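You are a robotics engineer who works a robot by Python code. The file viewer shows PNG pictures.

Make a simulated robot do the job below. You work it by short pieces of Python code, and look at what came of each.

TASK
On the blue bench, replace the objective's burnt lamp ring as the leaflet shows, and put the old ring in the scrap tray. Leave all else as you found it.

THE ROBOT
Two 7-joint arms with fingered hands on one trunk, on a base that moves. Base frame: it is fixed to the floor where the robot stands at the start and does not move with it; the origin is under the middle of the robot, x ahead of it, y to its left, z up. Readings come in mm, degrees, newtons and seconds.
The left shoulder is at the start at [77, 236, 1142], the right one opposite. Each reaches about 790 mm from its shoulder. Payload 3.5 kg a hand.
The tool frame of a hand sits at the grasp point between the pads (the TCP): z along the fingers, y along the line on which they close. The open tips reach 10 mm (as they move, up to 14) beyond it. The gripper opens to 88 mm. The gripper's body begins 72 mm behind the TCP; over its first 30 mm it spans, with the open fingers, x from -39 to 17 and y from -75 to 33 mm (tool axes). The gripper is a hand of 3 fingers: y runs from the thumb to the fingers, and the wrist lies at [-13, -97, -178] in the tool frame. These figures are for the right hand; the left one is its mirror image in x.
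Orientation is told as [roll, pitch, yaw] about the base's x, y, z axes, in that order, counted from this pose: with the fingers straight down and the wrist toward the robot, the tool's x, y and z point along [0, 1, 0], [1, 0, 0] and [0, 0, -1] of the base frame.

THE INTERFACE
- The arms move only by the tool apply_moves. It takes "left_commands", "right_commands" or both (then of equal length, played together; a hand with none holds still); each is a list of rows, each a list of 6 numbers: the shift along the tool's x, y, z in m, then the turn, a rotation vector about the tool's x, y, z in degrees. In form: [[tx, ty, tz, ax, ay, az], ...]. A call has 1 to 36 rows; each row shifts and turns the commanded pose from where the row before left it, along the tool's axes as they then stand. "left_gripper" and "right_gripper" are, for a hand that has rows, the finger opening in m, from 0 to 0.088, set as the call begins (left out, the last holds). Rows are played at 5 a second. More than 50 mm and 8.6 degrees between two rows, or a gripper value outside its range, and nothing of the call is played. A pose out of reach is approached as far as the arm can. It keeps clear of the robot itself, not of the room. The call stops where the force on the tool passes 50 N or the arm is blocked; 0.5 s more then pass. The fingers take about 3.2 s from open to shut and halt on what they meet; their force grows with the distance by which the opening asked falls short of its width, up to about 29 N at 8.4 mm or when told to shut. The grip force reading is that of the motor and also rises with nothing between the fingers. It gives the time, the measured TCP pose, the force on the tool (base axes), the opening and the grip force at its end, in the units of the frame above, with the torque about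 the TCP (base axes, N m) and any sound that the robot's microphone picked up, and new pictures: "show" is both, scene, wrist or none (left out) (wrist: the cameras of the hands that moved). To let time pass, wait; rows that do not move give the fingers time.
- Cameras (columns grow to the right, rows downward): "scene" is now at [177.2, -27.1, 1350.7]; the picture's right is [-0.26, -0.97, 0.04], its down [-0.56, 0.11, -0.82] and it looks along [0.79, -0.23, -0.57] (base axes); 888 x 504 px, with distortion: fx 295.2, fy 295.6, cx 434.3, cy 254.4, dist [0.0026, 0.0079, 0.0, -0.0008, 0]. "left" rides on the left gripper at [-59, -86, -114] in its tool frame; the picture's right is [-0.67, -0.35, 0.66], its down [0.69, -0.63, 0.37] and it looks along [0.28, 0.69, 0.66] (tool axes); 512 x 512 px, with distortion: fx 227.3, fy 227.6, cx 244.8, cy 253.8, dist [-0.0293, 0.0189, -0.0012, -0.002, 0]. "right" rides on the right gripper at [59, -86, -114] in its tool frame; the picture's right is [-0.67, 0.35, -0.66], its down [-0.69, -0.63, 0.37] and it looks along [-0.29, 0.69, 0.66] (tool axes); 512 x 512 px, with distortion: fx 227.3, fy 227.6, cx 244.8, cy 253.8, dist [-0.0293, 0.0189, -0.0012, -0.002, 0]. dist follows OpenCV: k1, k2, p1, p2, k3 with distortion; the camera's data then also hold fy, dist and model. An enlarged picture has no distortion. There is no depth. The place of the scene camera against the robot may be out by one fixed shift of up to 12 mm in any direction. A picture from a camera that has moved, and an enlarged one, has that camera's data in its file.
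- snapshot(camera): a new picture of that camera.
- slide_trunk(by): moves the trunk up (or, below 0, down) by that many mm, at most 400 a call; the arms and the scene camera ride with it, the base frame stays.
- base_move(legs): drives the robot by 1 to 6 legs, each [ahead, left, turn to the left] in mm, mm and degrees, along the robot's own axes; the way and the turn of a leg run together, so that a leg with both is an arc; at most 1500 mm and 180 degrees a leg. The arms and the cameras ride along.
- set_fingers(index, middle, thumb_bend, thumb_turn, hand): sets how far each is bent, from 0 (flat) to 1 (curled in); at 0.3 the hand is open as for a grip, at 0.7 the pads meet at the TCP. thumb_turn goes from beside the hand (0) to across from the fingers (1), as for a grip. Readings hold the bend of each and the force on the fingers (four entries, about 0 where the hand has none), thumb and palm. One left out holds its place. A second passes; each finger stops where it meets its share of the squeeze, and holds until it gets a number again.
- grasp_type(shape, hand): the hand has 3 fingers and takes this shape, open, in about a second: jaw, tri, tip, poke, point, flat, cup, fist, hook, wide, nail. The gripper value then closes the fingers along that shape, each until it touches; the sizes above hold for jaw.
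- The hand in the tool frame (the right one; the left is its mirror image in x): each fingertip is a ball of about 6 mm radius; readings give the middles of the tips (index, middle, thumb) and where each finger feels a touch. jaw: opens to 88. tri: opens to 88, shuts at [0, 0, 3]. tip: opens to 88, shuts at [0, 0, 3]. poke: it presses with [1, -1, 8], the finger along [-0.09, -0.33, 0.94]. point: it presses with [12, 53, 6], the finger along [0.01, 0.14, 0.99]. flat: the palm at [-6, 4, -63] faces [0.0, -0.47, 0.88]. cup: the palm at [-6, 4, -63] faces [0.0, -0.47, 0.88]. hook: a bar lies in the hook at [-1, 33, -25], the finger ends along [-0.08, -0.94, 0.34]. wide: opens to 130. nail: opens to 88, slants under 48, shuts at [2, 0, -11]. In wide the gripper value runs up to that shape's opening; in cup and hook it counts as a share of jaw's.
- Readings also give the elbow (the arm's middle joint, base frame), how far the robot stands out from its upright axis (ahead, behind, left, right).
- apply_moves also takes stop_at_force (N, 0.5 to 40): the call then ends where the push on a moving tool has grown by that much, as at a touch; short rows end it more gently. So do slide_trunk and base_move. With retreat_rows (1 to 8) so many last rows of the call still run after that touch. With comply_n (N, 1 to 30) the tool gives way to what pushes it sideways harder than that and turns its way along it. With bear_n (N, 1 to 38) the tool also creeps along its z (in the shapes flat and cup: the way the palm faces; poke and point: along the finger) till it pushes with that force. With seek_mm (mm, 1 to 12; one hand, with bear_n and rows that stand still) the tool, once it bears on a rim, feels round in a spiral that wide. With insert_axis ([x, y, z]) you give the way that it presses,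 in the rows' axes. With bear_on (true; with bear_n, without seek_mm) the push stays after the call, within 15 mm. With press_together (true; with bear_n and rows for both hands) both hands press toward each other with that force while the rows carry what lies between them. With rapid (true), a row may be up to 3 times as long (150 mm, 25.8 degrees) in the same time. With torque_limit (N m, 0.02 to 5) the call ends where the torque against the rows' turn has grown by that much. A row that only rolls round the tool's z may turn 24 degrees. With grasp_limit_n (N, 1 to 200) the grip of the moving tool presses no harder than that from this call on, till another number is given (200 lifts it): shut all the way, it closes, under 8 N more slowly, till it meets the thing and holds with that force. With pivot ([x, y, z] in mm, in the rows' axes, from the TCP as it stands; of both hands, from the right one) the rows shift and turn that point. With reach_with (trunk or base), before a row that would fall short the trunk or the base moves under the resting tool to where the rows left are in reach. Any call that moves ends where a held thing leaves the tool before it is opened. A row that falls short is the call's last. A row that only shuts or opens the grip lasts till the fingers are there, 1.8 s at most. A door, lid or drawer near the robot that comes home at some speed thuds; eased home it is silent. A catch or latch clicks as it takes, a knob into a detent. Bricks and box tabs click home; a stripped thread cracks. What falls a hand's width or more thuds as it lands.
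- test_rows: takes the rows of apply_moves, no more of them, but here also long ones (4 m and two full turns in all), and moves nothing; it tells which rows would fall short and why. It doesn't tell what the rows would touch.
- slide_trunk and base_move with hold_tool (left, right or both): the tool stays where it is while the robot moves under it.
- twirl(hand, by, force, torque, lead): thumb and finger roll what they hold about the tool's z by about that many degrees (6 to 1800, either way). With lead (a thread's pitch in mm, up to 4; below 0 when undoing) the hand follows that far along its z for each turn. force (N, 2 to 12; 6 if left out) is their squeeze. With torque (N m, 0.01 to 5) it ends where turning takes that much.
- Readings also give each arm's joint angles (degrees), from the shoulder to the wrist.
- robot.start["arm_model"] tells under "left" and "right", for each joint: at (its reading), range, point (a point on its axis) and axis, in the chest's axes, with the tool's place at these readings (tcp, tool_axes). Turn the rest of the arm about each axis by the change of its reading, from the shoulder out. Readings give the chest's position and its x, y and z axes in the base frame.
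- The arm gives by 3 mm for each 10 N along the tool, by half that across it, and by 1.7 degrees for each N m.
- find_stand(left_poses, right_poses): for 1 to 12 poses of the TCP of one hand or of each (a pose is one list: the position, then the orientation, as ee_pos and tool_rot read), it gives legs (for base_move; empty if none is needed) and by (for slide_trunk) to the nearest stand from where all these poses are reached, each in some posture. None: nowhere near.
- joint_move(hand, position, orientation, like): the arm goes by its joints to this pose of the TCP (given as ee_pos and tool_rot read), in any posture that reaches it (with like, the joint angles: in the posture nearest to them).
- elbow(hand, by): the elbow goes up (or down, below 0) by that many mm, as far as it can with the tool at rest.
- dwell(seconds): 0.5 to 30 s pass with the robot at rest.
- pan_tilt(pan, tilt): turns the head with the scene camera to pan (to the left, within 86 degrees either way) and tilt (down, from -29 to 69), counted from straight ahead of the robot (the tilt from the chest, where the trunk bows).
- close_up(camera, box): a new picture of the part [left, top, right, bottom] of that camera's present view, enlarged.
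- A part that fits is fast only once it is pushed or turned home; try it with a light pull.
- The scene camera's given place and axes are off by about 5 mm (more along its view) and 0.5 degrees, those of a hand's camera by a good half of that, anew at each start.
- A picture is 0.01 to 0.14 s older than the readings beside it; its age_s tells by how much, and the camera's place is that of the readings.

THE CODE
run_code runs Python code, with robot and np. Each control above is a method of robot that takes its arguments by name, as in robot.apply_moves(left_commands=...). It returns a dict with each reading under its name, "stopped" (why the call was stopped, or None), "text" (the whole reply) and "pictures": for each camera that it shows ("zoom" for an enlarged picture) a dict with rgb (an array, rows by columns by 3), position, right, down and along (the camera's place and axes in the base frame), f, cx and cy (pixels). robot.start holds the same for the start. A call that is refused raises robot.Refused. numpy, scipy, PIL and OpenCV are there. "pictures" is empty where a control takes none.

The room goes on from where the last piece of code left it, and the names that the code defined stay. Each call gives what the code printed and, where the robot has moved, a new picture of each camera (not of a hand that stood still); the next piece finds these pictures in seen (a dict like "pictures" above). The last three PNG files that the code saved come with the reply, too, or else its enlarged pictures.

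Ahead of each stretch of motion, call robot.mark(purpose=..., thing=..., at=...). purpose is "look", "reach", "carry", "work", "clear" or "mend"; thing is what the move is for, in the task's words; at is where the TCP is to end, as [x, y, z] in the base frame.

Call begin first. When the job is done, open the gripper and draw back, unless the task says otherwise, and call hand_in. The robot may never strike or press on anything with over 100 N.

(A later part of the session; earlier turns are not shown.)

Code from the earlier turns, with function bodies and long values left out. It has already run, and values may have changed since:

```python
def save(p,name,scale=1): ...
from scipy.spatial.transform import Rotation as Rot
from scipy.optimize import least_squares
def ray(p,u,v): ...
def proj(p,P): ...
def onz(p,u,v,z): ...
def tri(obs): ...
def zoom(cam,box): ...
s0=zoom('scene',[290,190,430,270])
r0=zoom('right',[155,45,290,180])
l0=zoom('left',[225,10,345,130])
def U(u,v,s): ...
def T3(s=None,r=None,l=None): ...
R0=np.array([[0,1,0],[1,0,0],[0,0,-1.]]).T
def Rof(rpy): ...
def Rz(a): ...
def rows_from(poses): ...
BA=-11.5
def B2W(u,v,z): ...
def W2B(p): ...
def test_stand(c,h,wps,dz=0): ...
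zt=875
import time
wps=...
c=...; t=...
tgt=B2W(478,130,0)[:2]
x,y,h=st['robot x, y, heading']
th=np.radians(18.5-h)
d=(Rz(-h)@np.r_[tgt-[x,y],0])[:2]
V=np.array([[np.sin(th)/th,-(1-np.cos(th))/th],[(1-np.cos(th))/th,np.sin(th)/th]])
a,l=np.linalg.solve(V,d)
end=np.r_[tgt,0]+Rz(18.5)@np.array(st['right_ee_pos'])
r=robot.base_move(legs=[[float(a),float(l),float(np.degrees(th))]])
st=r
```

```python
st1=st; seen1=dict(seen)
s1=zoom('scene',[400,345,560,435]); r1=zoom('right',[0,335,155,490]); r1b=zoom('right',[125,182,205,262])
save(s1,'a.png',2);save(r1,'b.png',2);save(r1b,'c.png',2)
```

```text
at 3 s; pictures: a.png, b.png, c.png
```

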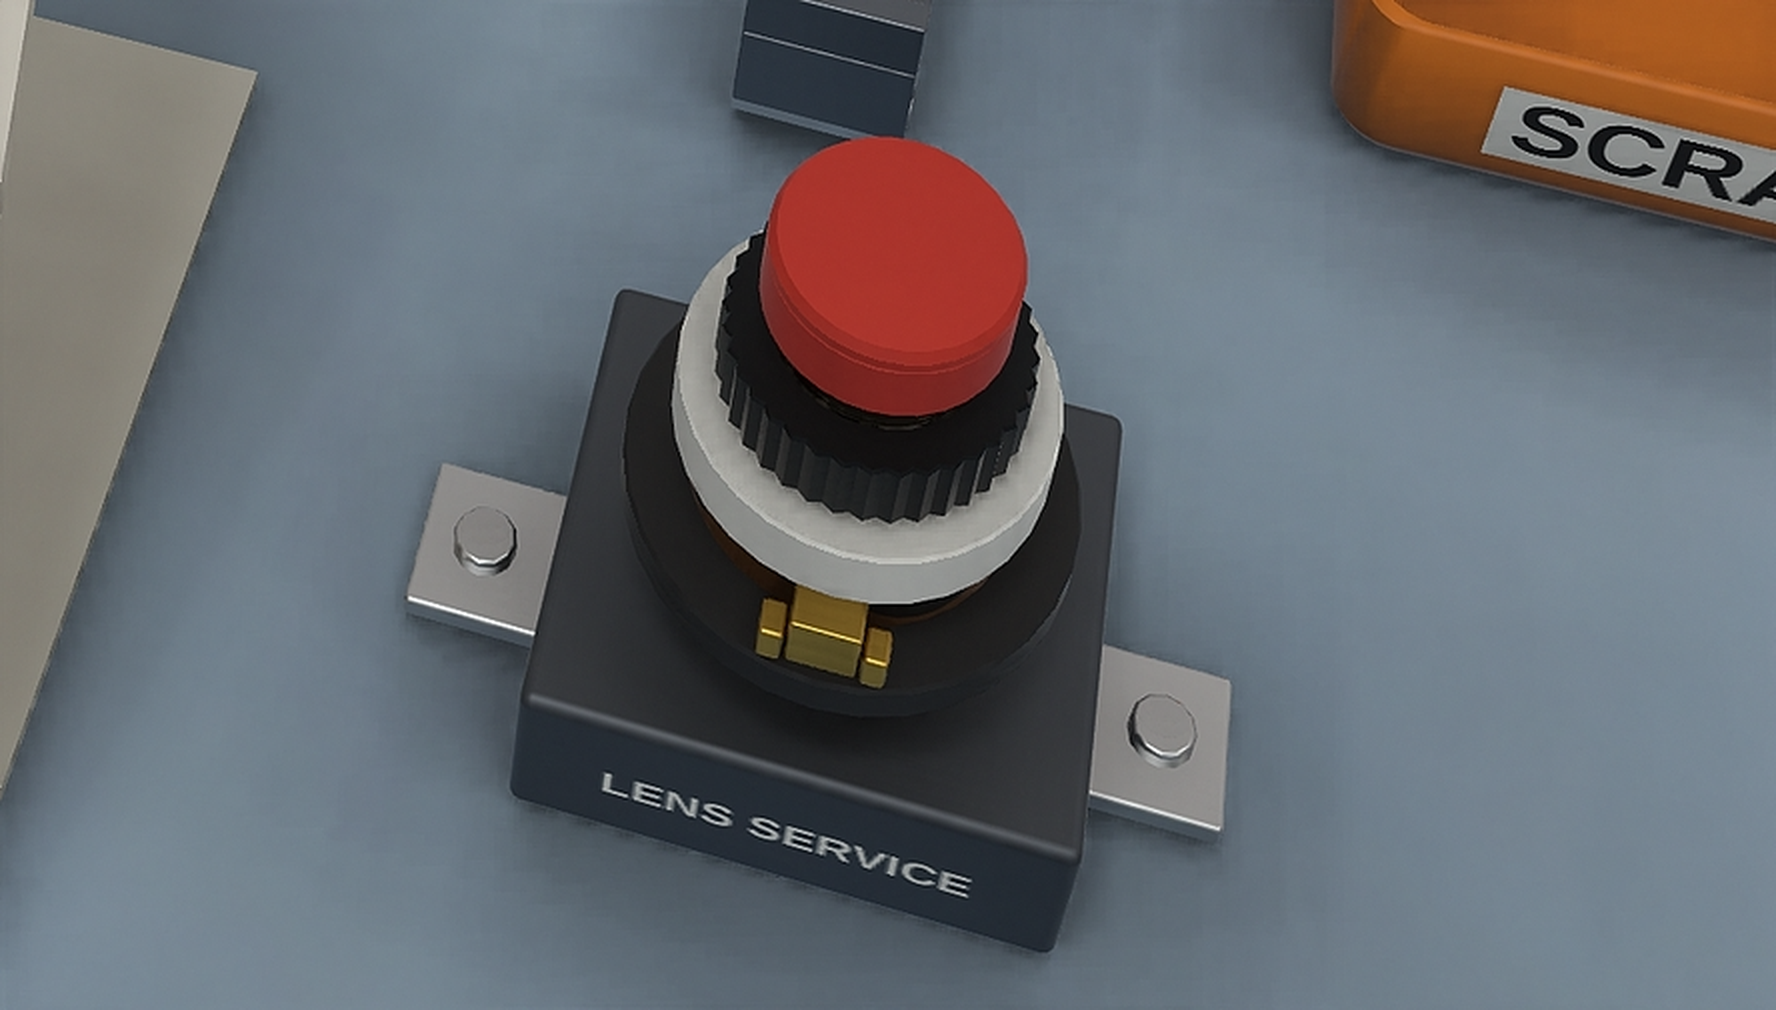

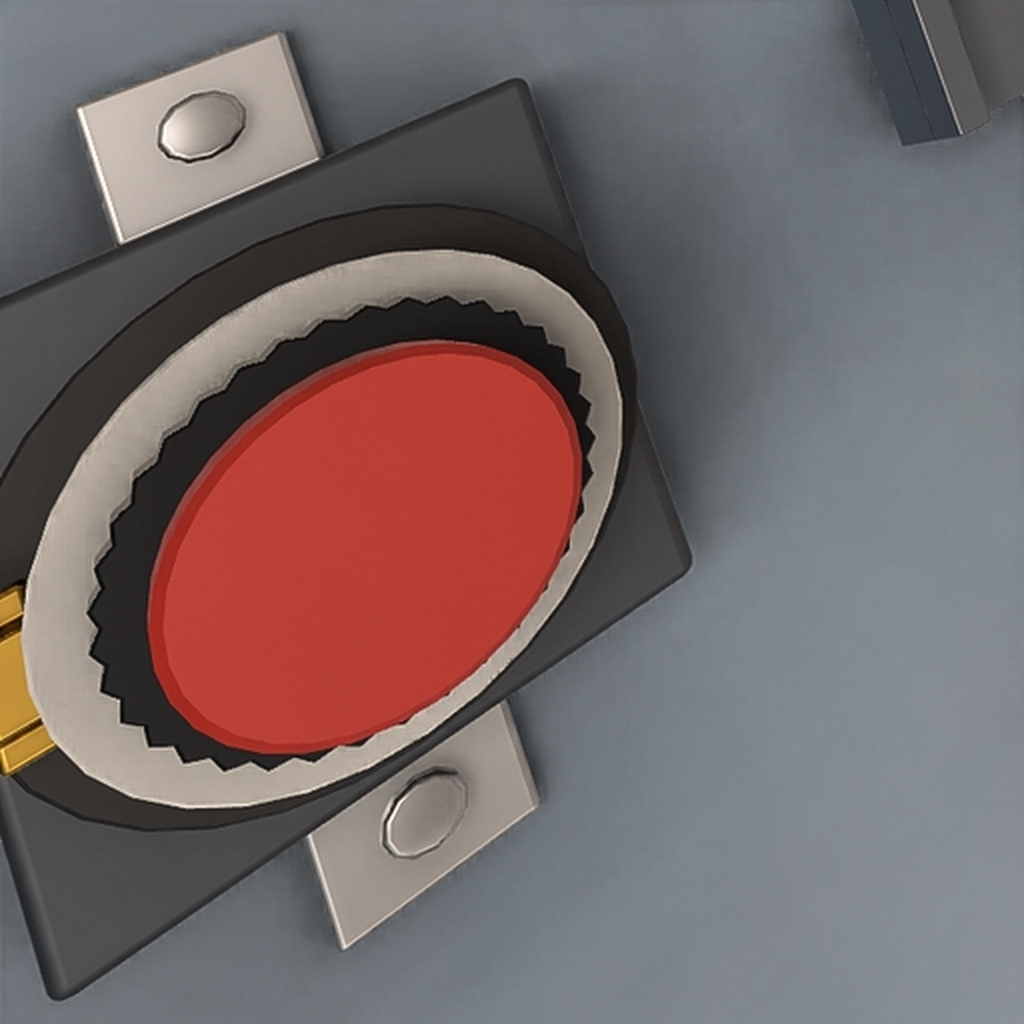

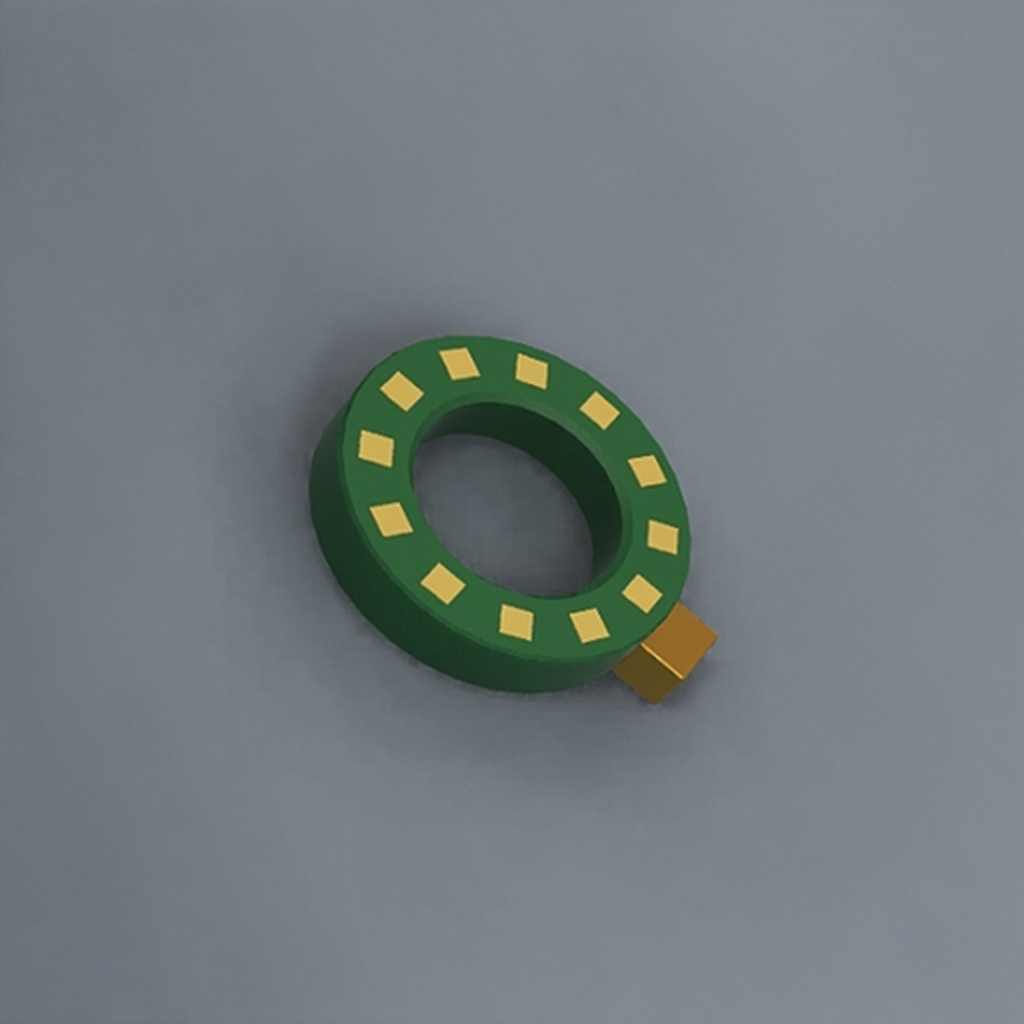

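```python
s1b=zoom('scene',[400,270,600,380]); r1c=zoom('right',[110,290,320,500]); r1d=zoom('right',[165,215,345,395])
save(s1b,'a.png',2);save(r1c,'b.png',2);save(r1d,'c.png',2)
```

```text
at 3 s; pictures: a.png, b.png, c.png
```

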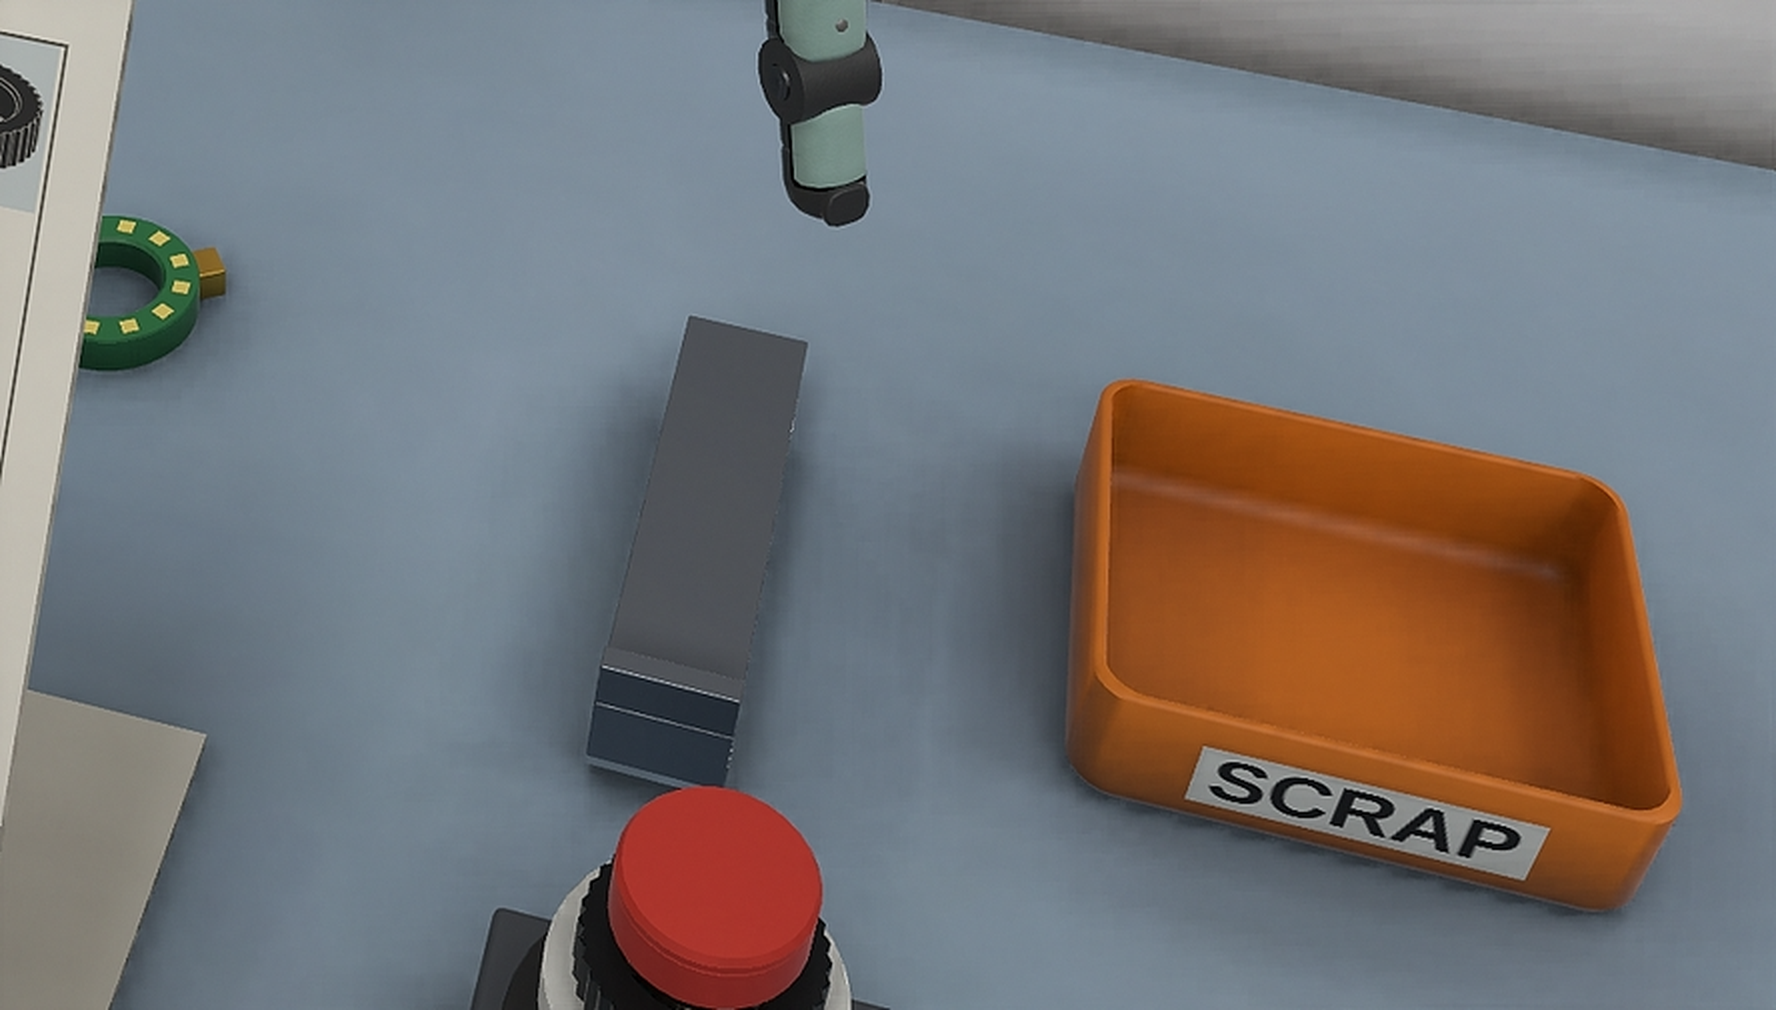

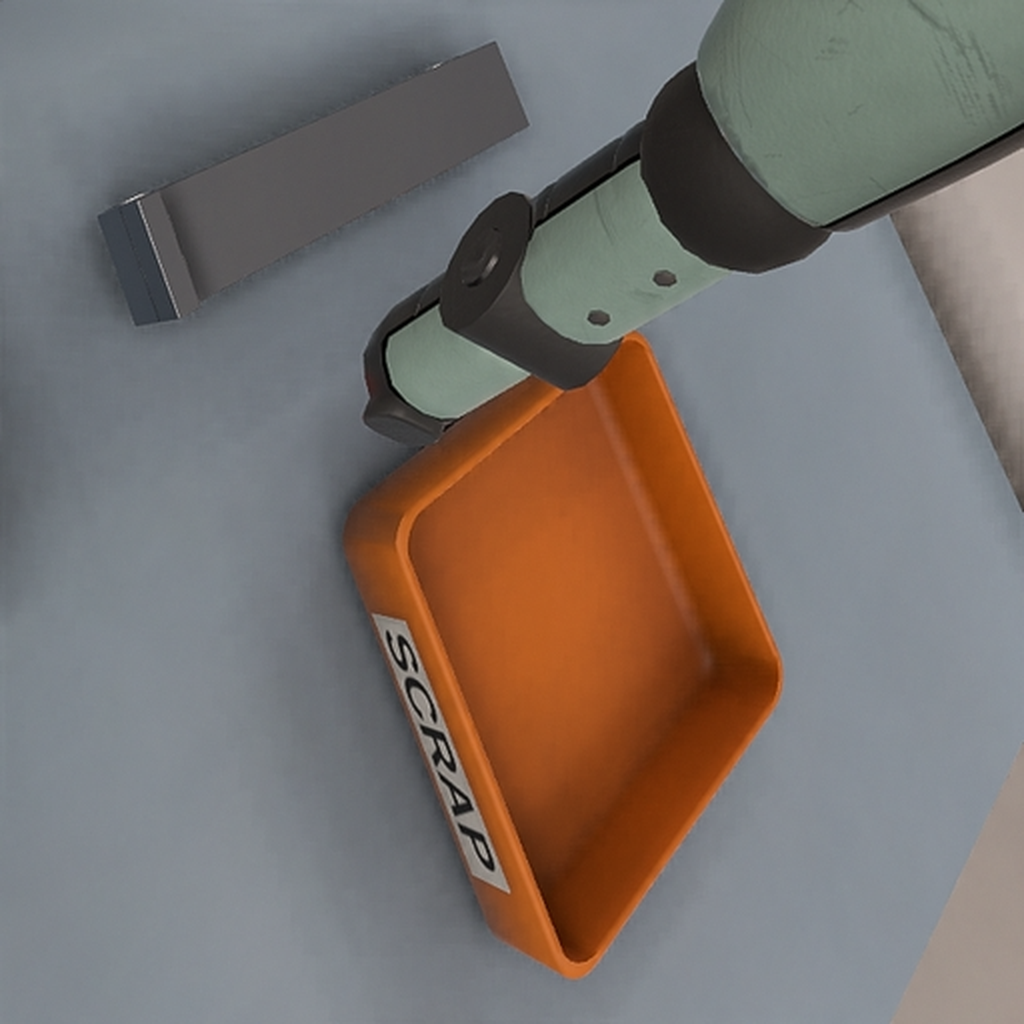

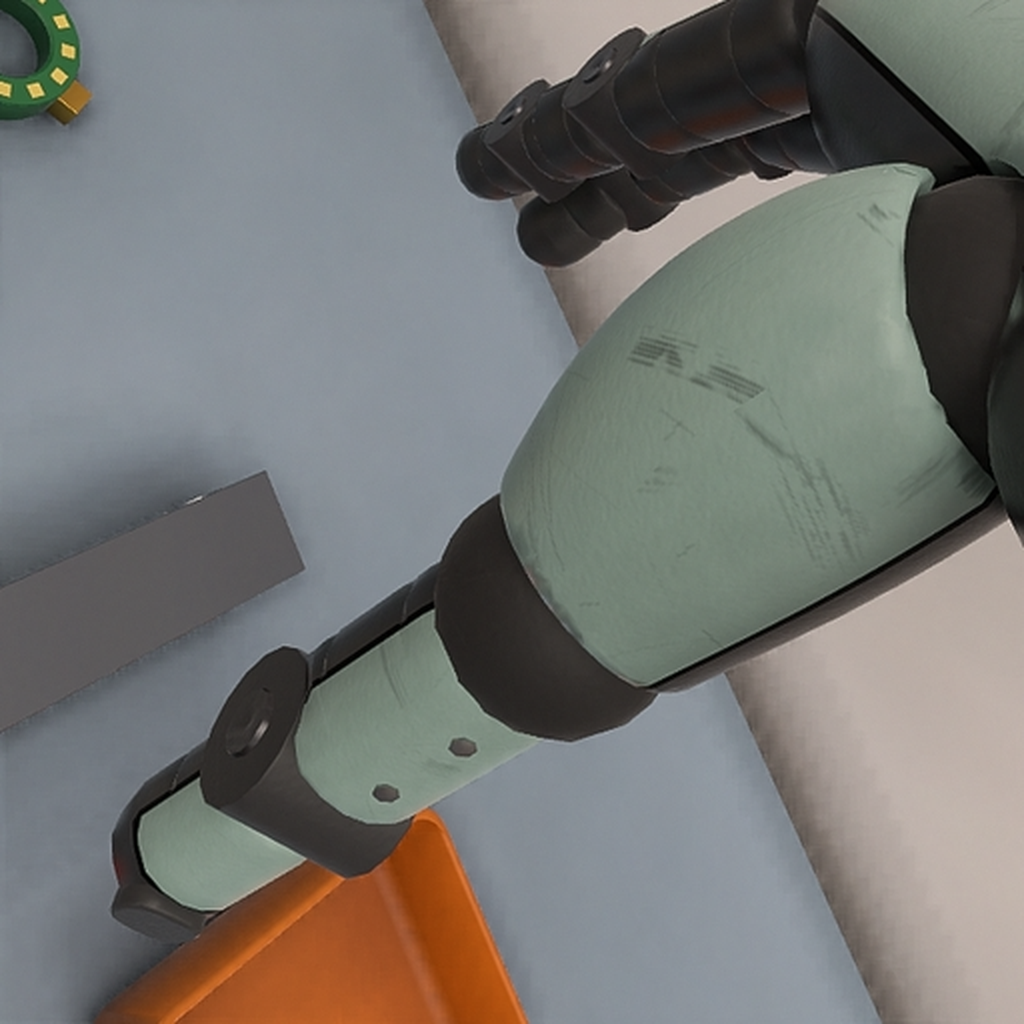

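```python
OBS=[]
def add(cam,stn,p,sc,d,w=1.0):
    for k,uv in d.items(): OBS.append((cam,stn,{a:b for a,b in p.items() if a!='rgb'},k,np.array(U(*uv,sc)),w))
add('scene','s0',s0,1.5,dict(boltR=(765,523),labelTL=(934,289),labelBR=(1139,335),labelTR=(1139,290),labelBL=(936,335),leaffoot=(292,410),sineBR=(691,160),sineBL=(609,159),eRF=(796,551),eRB=(801,511),eLF=(387,551),eLB=(402,511)))
add('right','r0',r0,2,dict(boltR=(369,725),labelTL=(675,760),labelBR=(754,951),labelTR=(786,923),labelBL=(643,791),leaffoot=(198,281),sineBR=(649,511),sineBL=(608,445),eRF=(358,767),eRB=(405,756),eLF=(108,410)))
add('left','l0',l0,2,dict(boltR=(605,673),boltL=(346,941),labelTL=(563,392),labelBR=(771,245),labelTR=(747,187),labelBL=(590,443),sineBL=(212,632),eRF=(653,667),eRB=(624,643),eLF=(341,987),eLB=(318,955)))
add('scene','s1',s1,2,dict(boltR=(1163,726),boltL=(485,536),eLF=(407,598),eLB=(442,464),eRF=(1222,829),eRB=(1232,680),leaffoot=(257,72)))
add('scene','s1',s1b,2,dict(labelTL=(1204,746),labelBR=(1526,880),labelTR=(1550,828),labelBL=(1185,798),sineBL=(690,316),sineBR=(808,343),sineFL=(601,666),sineFR=(739,700),led0=(179,261),led1=(181,288),led2=(163,311),led3=(128,326),led11=(159,238),led10=(126,227)))
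add('right','r1',r1,2,dict(boltR=(425,814),boltL=(202,127),eLF=(77,108),eLB=(285,31),eRF=(344,949),eRB=(540,803)))
add('right','r1',r1b,2,dict(led0=(642,594),led1=(589,625),led2=(516,622),led3=(443,583),led11=(663,537),led10=(646,470)))
add('right','r1',r1c,2,dict(labelTL=(406,621),labelBR=(473,877),labelTR=(511,893),labelBL=(372,614),sineBL=(496,41),sineBR=(529,124),sineFL=(135,200),sineFR=(180,318)))
add('right','r1',seen1['right'],1,dict(leaffoot=(93.5,278.5)),0.3)
def corr(p,c,s=None):
    q=dict(p); M=np.array([p['right'],p['down'],p['along']],float).T
    M2=M@Rot.from_rotvec(c[3:],degrees=True).as_matrix(); pos=np.array(p['position'],float)+M@c[:3]
    if s is not None:
        pos=pos+s[:3]; M2=Rot.from_rotvec(s[3:],degrees=True).as_matrix()@M2
    q['position']=pos; q['right'],q['down'],q['along']=M2.T
    return q
CAM={c:np.zeros(6) for c in ('scene','right','left')}
EXTRA=[]
def BAdj(verbose=True):
    names=sorted({o[3] for o in OBS}); names=[n for n in names if len({o[1] for o in OBS if o[3]==n})>1]
    stns=sorted({o[1] for o in OBS}); cams=['scene','right','left']
    X0=[tri([(o[2],*o[4]) for o in OBS if o[3]==n])[0] for n in names]
    x0=np.r_[np.zeros(18+6*len(stns)+3),np.ravel(X0)]
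    G={}
    for o in OBS:
        if o[3] in names:
            G.setdefault((o[0],o[1]),[]).append(o)
    pre={}
    for k,g in G.items():
        p=g[0][2]; M=np.array([p['right'],p['down'],p['along']],float).T
        D=np.array([np.linalg.solve(np.array([o[2]['right'],o[2]['down'],o[2]['along']]).T,ray(o[2],*o[4])[1]) for o in g])
        pre[k]=(p,D/np.linalg.norm(D,axis=1)[:,None],[names.index(o[3]) for o in g],np.array([o[5] for o in g]))
    def un(x):
        C=dict(zip(cams,x[:18].reshape(3,6))); n=18+6*len(stns)
        return C,dict(zip(stns,x[18:n].reshape(-1,6))),x[n:n+3],x[n+3:].reshape(-1,3)
    def f(x,det=False):
        C,Sx,od,X=un(x); res=[]; dd={}
        for (cam,stn),(p,D,idx,w) in pre.items():
            q=corr(p,C[cam],Sx[stn]); P=X[idx]
            if stn[1:]=='0': P=P@Rz(od[2]).T+np.r_[od[:2],0]
            d=(P-q['position'])@np.array([q['right'],q['down'],q['along']]).T; d/=np.linalg.norm(d,axis=1)[:,None]
            e=(d-D)*w[:,None]/0.0006; res.append(e.ravel()); dd[stn]=np.linalg.norm(e,axis=1)
        if det: return dd
        res.append(C['scene']/[7,7,9,.4,.4,.4]); res.append(C['right']/[2,2,3,.25,.25,.25]); res.append(C['left']/[2,2,3,.25,.25,.25])
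        for s in stns: res.append(Sx[s]/[.3,.3,.3,.05,.05,.05])
        res.append(od/[3,3,.2])
        P=dict(zip(names,X))
        for a,b in [('boltL','boltR'),('eLF','eRF'),('eLF','eLB'),('eRB','eRF'),('labelTL','labelTR'),('sineBL','sineBR')]: res.append([(P[a][2]-P[b][2])/0.2])
        for e in EXTRA: res.append(np.ravel(e(C,Sx,P)))
        return np.concatenate(res)
    sol=least_squares(f,x0,loss='soft_l1',f_scale=2)
    C,Sx,od,X=un(sol.x); CAM.update(C); global PT,STN; PT=dict(zip(names,X)); STN=Sx
    if verbose:
        print('cost',sol.cost,'odo',od)
        for c in cams: print(c,C[c])
        dd=f(sol.x,True)
        for s in stns: print(s,Sx[s],'max',dd[s].max().round(1))
BAdj()
for k,v in PT.items(): print(k,v,W2B(v))
def tipsW(s):
    return np.array(s['right_ee_pos'])+np.array(s['right_fingertips'])@Rof(s['right_tool_rot']).T
print(proj(r1d,tipsW(st1))*2, proj(corr(r1d,CAM['right']),tipsW(st1))*2, proj(corr(s1b,CAM['scene']),tipsW(st1))*2)
```

```text
cost 23.8383350697006 odo [-1.53 -1.88 -0.04]
scene [-0.65 -2.25 12.33  0.25 -0.07 -0.07]
right [ 0.49  1.95  1.17 -0.18 -0.16 -0.15]
left [-2.05  1.23 -0.13 -0.06  0.03 -0.05]
l0 [-0.    0.05  0.02 -0.    0.    0.  ] max 2.4
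r0 [ 0.06 -0.03  0.   -0.01 -0.    0.  ] max 2.0
r1 [-0.07 -0.03 -0.02 -0.    0.01 -0.  ] max 1.3
s0 [-0.05  0.01 -0.05  0.    0.02 -0.01] max 1.8
s1 [ 0.06  0.01  0.05  0.   -0.02  0.01] max 1.5
boltL [962.41  51.83 865.63] [932.76 242.66 865.63]
boltR [942.1  -49.74 865.67] [933.1  139.08 865.67]
eLB [976.17  58.89 862.14] [944.83 252.32 862.14]
eLF [953.1   63.45 862.06] [921.32 252.19 862.06]
eRB [951.96 -61.75 862.07] [945.16 129.28 862.07]
eRF [929.06 -57.22 862.01] [921.82 129.15 862.01]
labelBL [1046.37 -117.16  869.09] [1048.72   93.81  869.09]
labelBR [1032.4  -185.37  869.66] [1048.63   24.18  869.66]
labelTL [1046.71 -117.4   886.48] [1049.1    93.64  886.48]
labelTR [1032.97 -185.51  886.52] [1049.22   24.16  886.52]
leaffoot [1046.51   95.83  862.1 ] [1006.39  302.55  862.1 ]
led0 [1190.01  117.66  869.33] [1142.66  352.55  869.33]
led1 [1179.98  116.21  869.37] [1133.12  349.13  869.37]
led10 [1201.19  133.31  869.87] [1150.5   370.12  869.87]
led11 [1197.6   123.84  869.93] [1148.87  360.11  869.93]
led2 [1170.    119.77  870.22] [1122.63  350.62  870.22]
led3 [1164.58  128.09  869.12] [1115.66  357.7   869.12]
sineBL [1163.73  -13.72  888.71] [1143.1   218.57  888.71]
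sineBR [1157.31  -42.17  888.7 ] [1142.49  189.41  888.7 ]
sineFL [1042.68   12.86  900.81] [1019.18  220.48  900.81]
sineFR [1036.94  -16.2   900.76] [1019.35  190.86  900.76]
[[499.77 182.4 ]
 [564.32 242.8 ]
 [198.01 876.43]] [[500.45 164.87]
 [565.34 226.18]
 [192.49 855.56]] [[ 592.23 -163.4 ]
 [ 659.25 -174.64]
 [ 834.63  161.78]]
at 3 s; pictures: none, as the robot has not moved
```

```python
def CP(p,cam,stn=None): return corr(p,CAM[cam],STN.get(stn) if stn else None)
AX=np.mean([PT[k] for k in ('eLB','eLF','eRB','eRF','boltL','boltR')],0)[:2]; print(AX,W2B(np.r_[AX,0]))
cs1=CP(s1,'scene','s1'); cr1=CP(r1,'right','r1')
def fitcirc(views,z0,r0_,c=None,fixz=None,fixr=None):
    def un(x): return (x[2:4] if c is None else np.array(c)),(x[0] if fixz is None else fixz),(x[1] if fixr is None else fixr)
    def f(x):
        cc,z,r=un(x)
        return [np.linalg.norm(onz(p,*U(u,v,sc),z)[:2]-cc)-r for p,sc,pts in views for u,v in pts]
    p,sc,pts=views[0]; c0=np.mean([onz(p,*U(u,v,sc),z0)[:2] for u,v in pts],0)
    s=least_squares(f,[z0,r0_,*c0]); cc,z,r=un(s.x)
    return cc,round(z,2),round(r,2),round(float(np.abs(s.fun).max()),2)
capT_s=[(777,235),(800,300),(850,340),(920,353),(985,333),(1022,275),(1010,210),(960,158),(890,139),(820,160)]
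capT_r=[(163,615),(200,505),(290,400),(380,355),(450,345),(530,370),(579,470),(520,622),(410,718),(290,746),(195,710)]
print('cap top',fitcirc([(cs1,2,capT_s),(cr1,2,capT_r)],960,17), fitcirc([(cs1,2,capT_s),(cr1,2,capT_r)],960,17,AX))
capO_r=[(148,615),(190,495),(285,390),(440,340),(582,470),(295,754),(185,715)]
print('cap out',fitcirc([(cr1,2,capO_r)],958,17,fixz=958))
print('cap bot',fitcirc([(cs1,2,[(775,335),(830,395),(900,415),(960,403),(1005,360)])],948,17,AX))
lockT_s=[(722,325),(745,400),(780,440),(845,472),(900,477),(955,468),(1000,440),(1030,395),(1038,340),(735,262)]
lockT_r=[(90,615),(130,475),(235,370),(400,298),(520,310),(590,430),(310,766),(120,722)]
print('lock top',fitcirc([(cs1,2,lockT_s),(cr1,2,lockT_r)],940,22,AX))
print('lock bot',fitcirc([(cs1,2,[(742,445),(782,487),(835,514),(892,522),(945,513),(992,483)])],930,22,AX))
whT_s=[(678,370),(705,470),(780,540),(880,564),(960,548),(1030,492),(1062,400),(705,282)]
whT_r=[(22,630),(90,425),(260,290),(440,250),(570,295),(622,410),(560,600),(400,752),(210,808),(70,760)]
print('white top',fitcirc([(cs1,2,whT_s),(cr1,2,whT_r)],930,27),fitcirc([(cs1,2,whT_s),(cr1,2,whT_r)],930,27,AX))
print('white bot',fitcirc([(cs1,2,[(700,495),(760,565),(830,597),(890,604),(960,590),(1025,540)])],920,27,AX))
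print('flange top',fitcirc([(cs1,2,[(624,450),(640,365),(650,555),(720,640),(870,690),(970,668),(1050,600),(1080,510)]),(cr1,2,[(100,335),(270,235),(420,205),(560,245),(635,380),(170,830),(50,800)])],905,33,AX))
print('tab top',tri([(cs1,*U(863,642,2)),(CP(s0,'scene','s0'),*U(576,428,1.5))]))
cb=CP(r1b,'right','r1')
leds=[(642,594),(589,625),(516,622),(443,583),(391,520),(376,448),(402,390),(459,363),(532,371),(599,410),(646,470),(663,537)]
P=np.array([W2B(onz(cb,*U(*l,2),869.6)) for l in leds]); c=P.mean(0); print('ring',c,np.linalg.norm(P-c,axis=1))
ang=np.degrees(np.arctan2(*(P-c)[:,1::-1].T)); print((ang+30*np.arange(12)+180)%360-180)
print('outer',fitcirc([(cb,2,[(343,450),(375,372),(460,335),(570,365),(660,455),(690,550),(660,625),(550,662),(420,605)])],869,22,fixz=869.2))
print('inner',fitcirc([(cb,2,[(413,470),(440,418),(495,402),(570,435),(622,520),(605,580),(550,598),(470,567)])],869,13,fixz=868.5))
for q in [(718,637),(683,679),(645,645),(680,603)]: print(Rz(72)@(W2B(onz(cb,*U(*q,2),867))-c))
print('ring bottom',fitcirc([(cb,2,[(310,490),(345,590),(430,668),(530,692),(590,678)])],860,22,c=B2W(*c)[:2]))
```

```text
[952.47   0.91] [933.16 190.78   0.  ]
cap top (array([952.69,   0.76]), np.float64(960.44), np.float64(16.89), 0.91) (array([952.47,   0.91]), np.float64(960.81), np.float64(16.86), 0.98)
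cap out (array([952.55,   0.79]), 958, np.float64(17.87), 0.46)
cap bot (array([952.47,   0.91]), np.float64(947.76), np.float64(17.08), 0.16)
lock top (array([952.47,   0.91]), np.float64(940.63), np.float64(21.99), 0.83)
lock bot (array([952.47,   0.91]), np.float64(928.88), np.float64(21.12), 0.4)
white top (array([952.23,   1.43]), np.float64(929.5), np.float64(27.11), 1.14) (array([952.47,   0.91]), np.float64(928.84), np.float64(27.16), 1.6)
white bot (array([952.47,   0.91]), np.float64(918.37), np.float64(26.51), 0.33)
flange top (array([952.47,   0.91]), np.float64(908.06), np.float64(32.86), 1.3)
tab top (array([922.4 ,   0.56, 916.03]), [1.4, 1.4])
ring [1131.36  368.59  869.6 ] [19.6  19.56 19.55 19.47 19.57 19.52 19.58 19.58 19.56 19.49 19.4  19.58]
[-55.58 -55.26 -55.25 -55.28 -54.92 -55.3  -55.75 -55.29 -55.49 -55.04 -55.02 -55.33]
outer (array([1181.89,  135.32]), 869.2, np.float64(23.74), 0.47)
inner (array([1182.07,  135.32]), 868.5, np.float64(14.26), 0.43)
[28.41 13.49 -2.6 ]
[30.92  4.41 -2.6 ]
[24.49  2.79 -2.6 ]
[21.89 11.8  -2.6 ]
ring bottom (array([1182.14,  135.63]), np.float64(858.21), np.float64(23.49), 0.22)
at 3 s; pictures: none, as the robot has not moved
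```

```python
from scipy.spatial.transform import Slerp
from scipy.interpolate import PchipInterpolator
ZB=858.2
def cur(): return np.array(st['right_ee_pos'],float),Rof(st['right_tool_rot'])
def RP(psi): return Rof([0,0,psi+BA])
def tcp_for(cxy,z,psi,off=(-1,0)):
    return np.r_[cxy[:2],z]-RP(psi)@np.r_[off,0]
def path(wps,step=35,astep=7.5,nmin=2,start=None):
    """wps: list of (pos, psi); smooth curve through them, eased at both ends"""
    if start is None:
        p0=np.array(st['right_ee_pos'],float); e0=np.array(st['right_tool_rot'],float)
    else: p0,e0=start
    K=np.array([np.r_[p0,e0]]+[np.r_[p,(0,0,psi+BA) if np.isscalar(psi) else psi] for p,psi in wps])
    d=np.maximum(np.linalg.norm(np.diff(K[:,:3],axis=0),axis=1)/step,np.linalg.norm(np.diff(K[:,3:],axis=0),axis=1)/astep)
    s=np.r_[0,np.cumsum(np.maximum(d,1e-3))]; F=PchipInterpolator(s,K)
    ss=np.linspace(0,s[-1],400); Q=F(ss)
    L=np.r_[0,np.cumsum(np.maximum(np.linalg.norm(np.diff(Q[:,:3],axis=0),axis=1)/step,np.linalg.norm(np.diff(Q[:,3:],axis=0),axis=1)/astep))]
    n=max(nmin,int(np.ceil(L[-1]+1.5)))
    while True:
        w=np.minimum(1,np.minimum(0.55+0.45*np.arange(n),0.3+0.35*np.arange(n)[::-1]))
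        if L[-1]*w.max()/w.sum()<=1.08: break
        n+=1
    t=np.r_[0,np.cumsum(w)]/w.sum()*L[-1]
    Q=F(np.interp(t,L,ss))
    return rows_from([(q[:3],Rof(q[3:])) for q in Q])
def rep(r=None):
    r=r or st
    print('t',r['clock'],'stopped:',r['stopped'])
    print(' pos',r['right_ee_pos'],'rot',r['right_tool_rot'],'F',r['right_force'],'T',r['right_wrist_torque'])
    print(' w',r['right_gripper_width'],'g',r['right_grasp_force'],'ff',r['right_finger forces'],'tips',r['right_fingertips'])
    print(' q',r['right_joint angles'],'elbowB',W2B(r['right_elbow']).round(),'chest',r['chest position'])
    for k in r:
        if k not in robot.start: print('  ',k,':',r[k])
    for line in r['text'].split('\n'):
        if line.split(':')[0] not in r: print('  >',line)
def mv(rows,g=None,**kw):
    global st
    if g is not None: kw['right_gripper']=g/1000
    st=robot.apply_moves(right_commands=rows,**kw); rep(); return st
def mark(p,t,at): robot.mark(purpose=p,thing=t,at=[round(float(x),1) for x in at])
Z=[[0.]*6]
goal=tcp_for(AX,985,75)
rows=path([(goal+[8,0,25],70),(goal,75)])
print(len(rows),robot.test_rows(right_commands=rows)['text'])
mark('reach','red cap',tcp_for(AX,960,75))
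mv(rows,g=54)
```

```text
8 every row is in reach
right fingertips at the last pose, as now bent (base frame): [[970.0, 47.0, 983.0], [983.0, 42.0, 982.0], [931.0, -44.0, 984.0]]
t 5.8 stopped: None
 pos [955.6, 0.6, 986.8] rot [0.2, 0.3, 63.5] F [-0.1, 0.8, -1.1] T [0.02, 0.01, 0.01]
 w 56.5 g 0.1 ff [0.0, 0.0, 0.0, 0.0, 0.1, 0.0] tips [[3.9, 33.6, 4.4], [-9.4, 33.5, 2.6], [0.8, -34.3, 2.8]]
 q [82.6, 87.6, -69.2, 132.1, 97.9, -56.3, 40.0] elbowB [ 908. -190. 1202.] chest [508.4, 41.9, 1136.6]
   right joints allow a turn about the tool's z of : [130.0, -90.0]
at 6 s; pictures: scene, right
```

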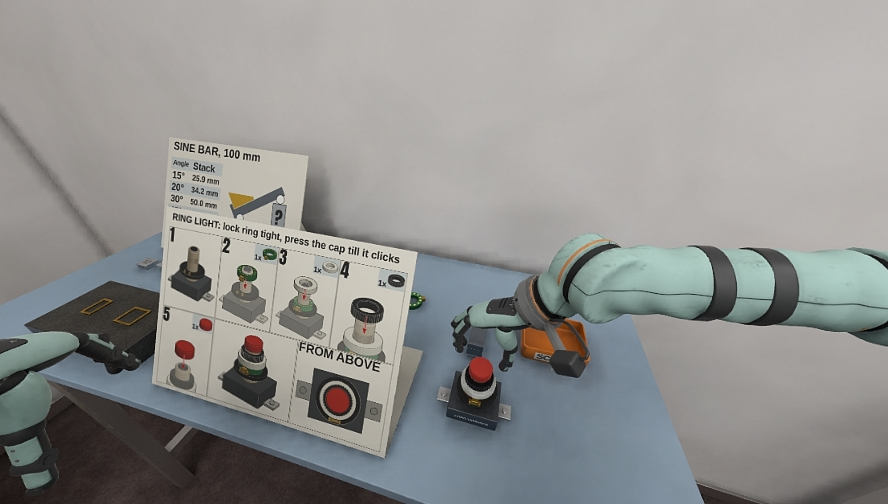

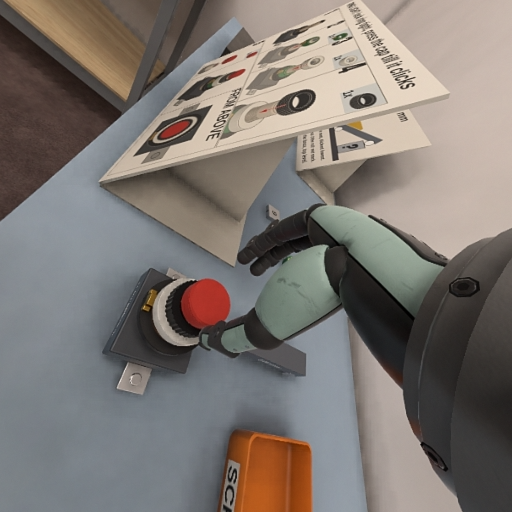

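```python
r=robot.snapshot(camera='right'); print(r.keys(), r['text'])
def camT(p): return np.array([p['right'],p['down'],p['along']],float).T
Mc=Rof(st1['right_tool_rot']).T@camT(seen1['right']); pc=Rof(st1['right_tool_rot']).T@(np.array(seen1['right']['position'])-st1['right_ee_pos'])
s_=robot.start; print(pc,Rof(s_['right_tool_rot']).T@(np.array(s_['pictures']['right']['position'])-s_['right_ee_pos']))
def pose_from_cam(p):
    R=camT(p)@np.linalg.inv(Mc); return np.array(p['position'])-R@pc, Rot.from_matrix(R@R0.T).as_euler('xyz',degrees=True)
print(pose_from_cam(r['pictures']['right']), goal)
r2=zoom('right',[95,245,255,405]); s2=zoom('scene',[400,325,590,435]); r2b=zoom('right',[200,340,370,510]); st2=st
save(r2,'a.png',2); save(s2,'b.png',2); save(r2b,'c.png',2)
```

```text
dict_keys(['stopped', 'text', 'taken', 'pictures']) taken
[  59.03  -85.36 -113.35] [  59.65  -86.39 -113.85]
(array([955.67,   1.6 , 986.08]), array([ 0.21,  0.31, 63.49])) [951.57   1.36 985.  ]
at 6 s; pictures: a.png, b.png, c.png
```

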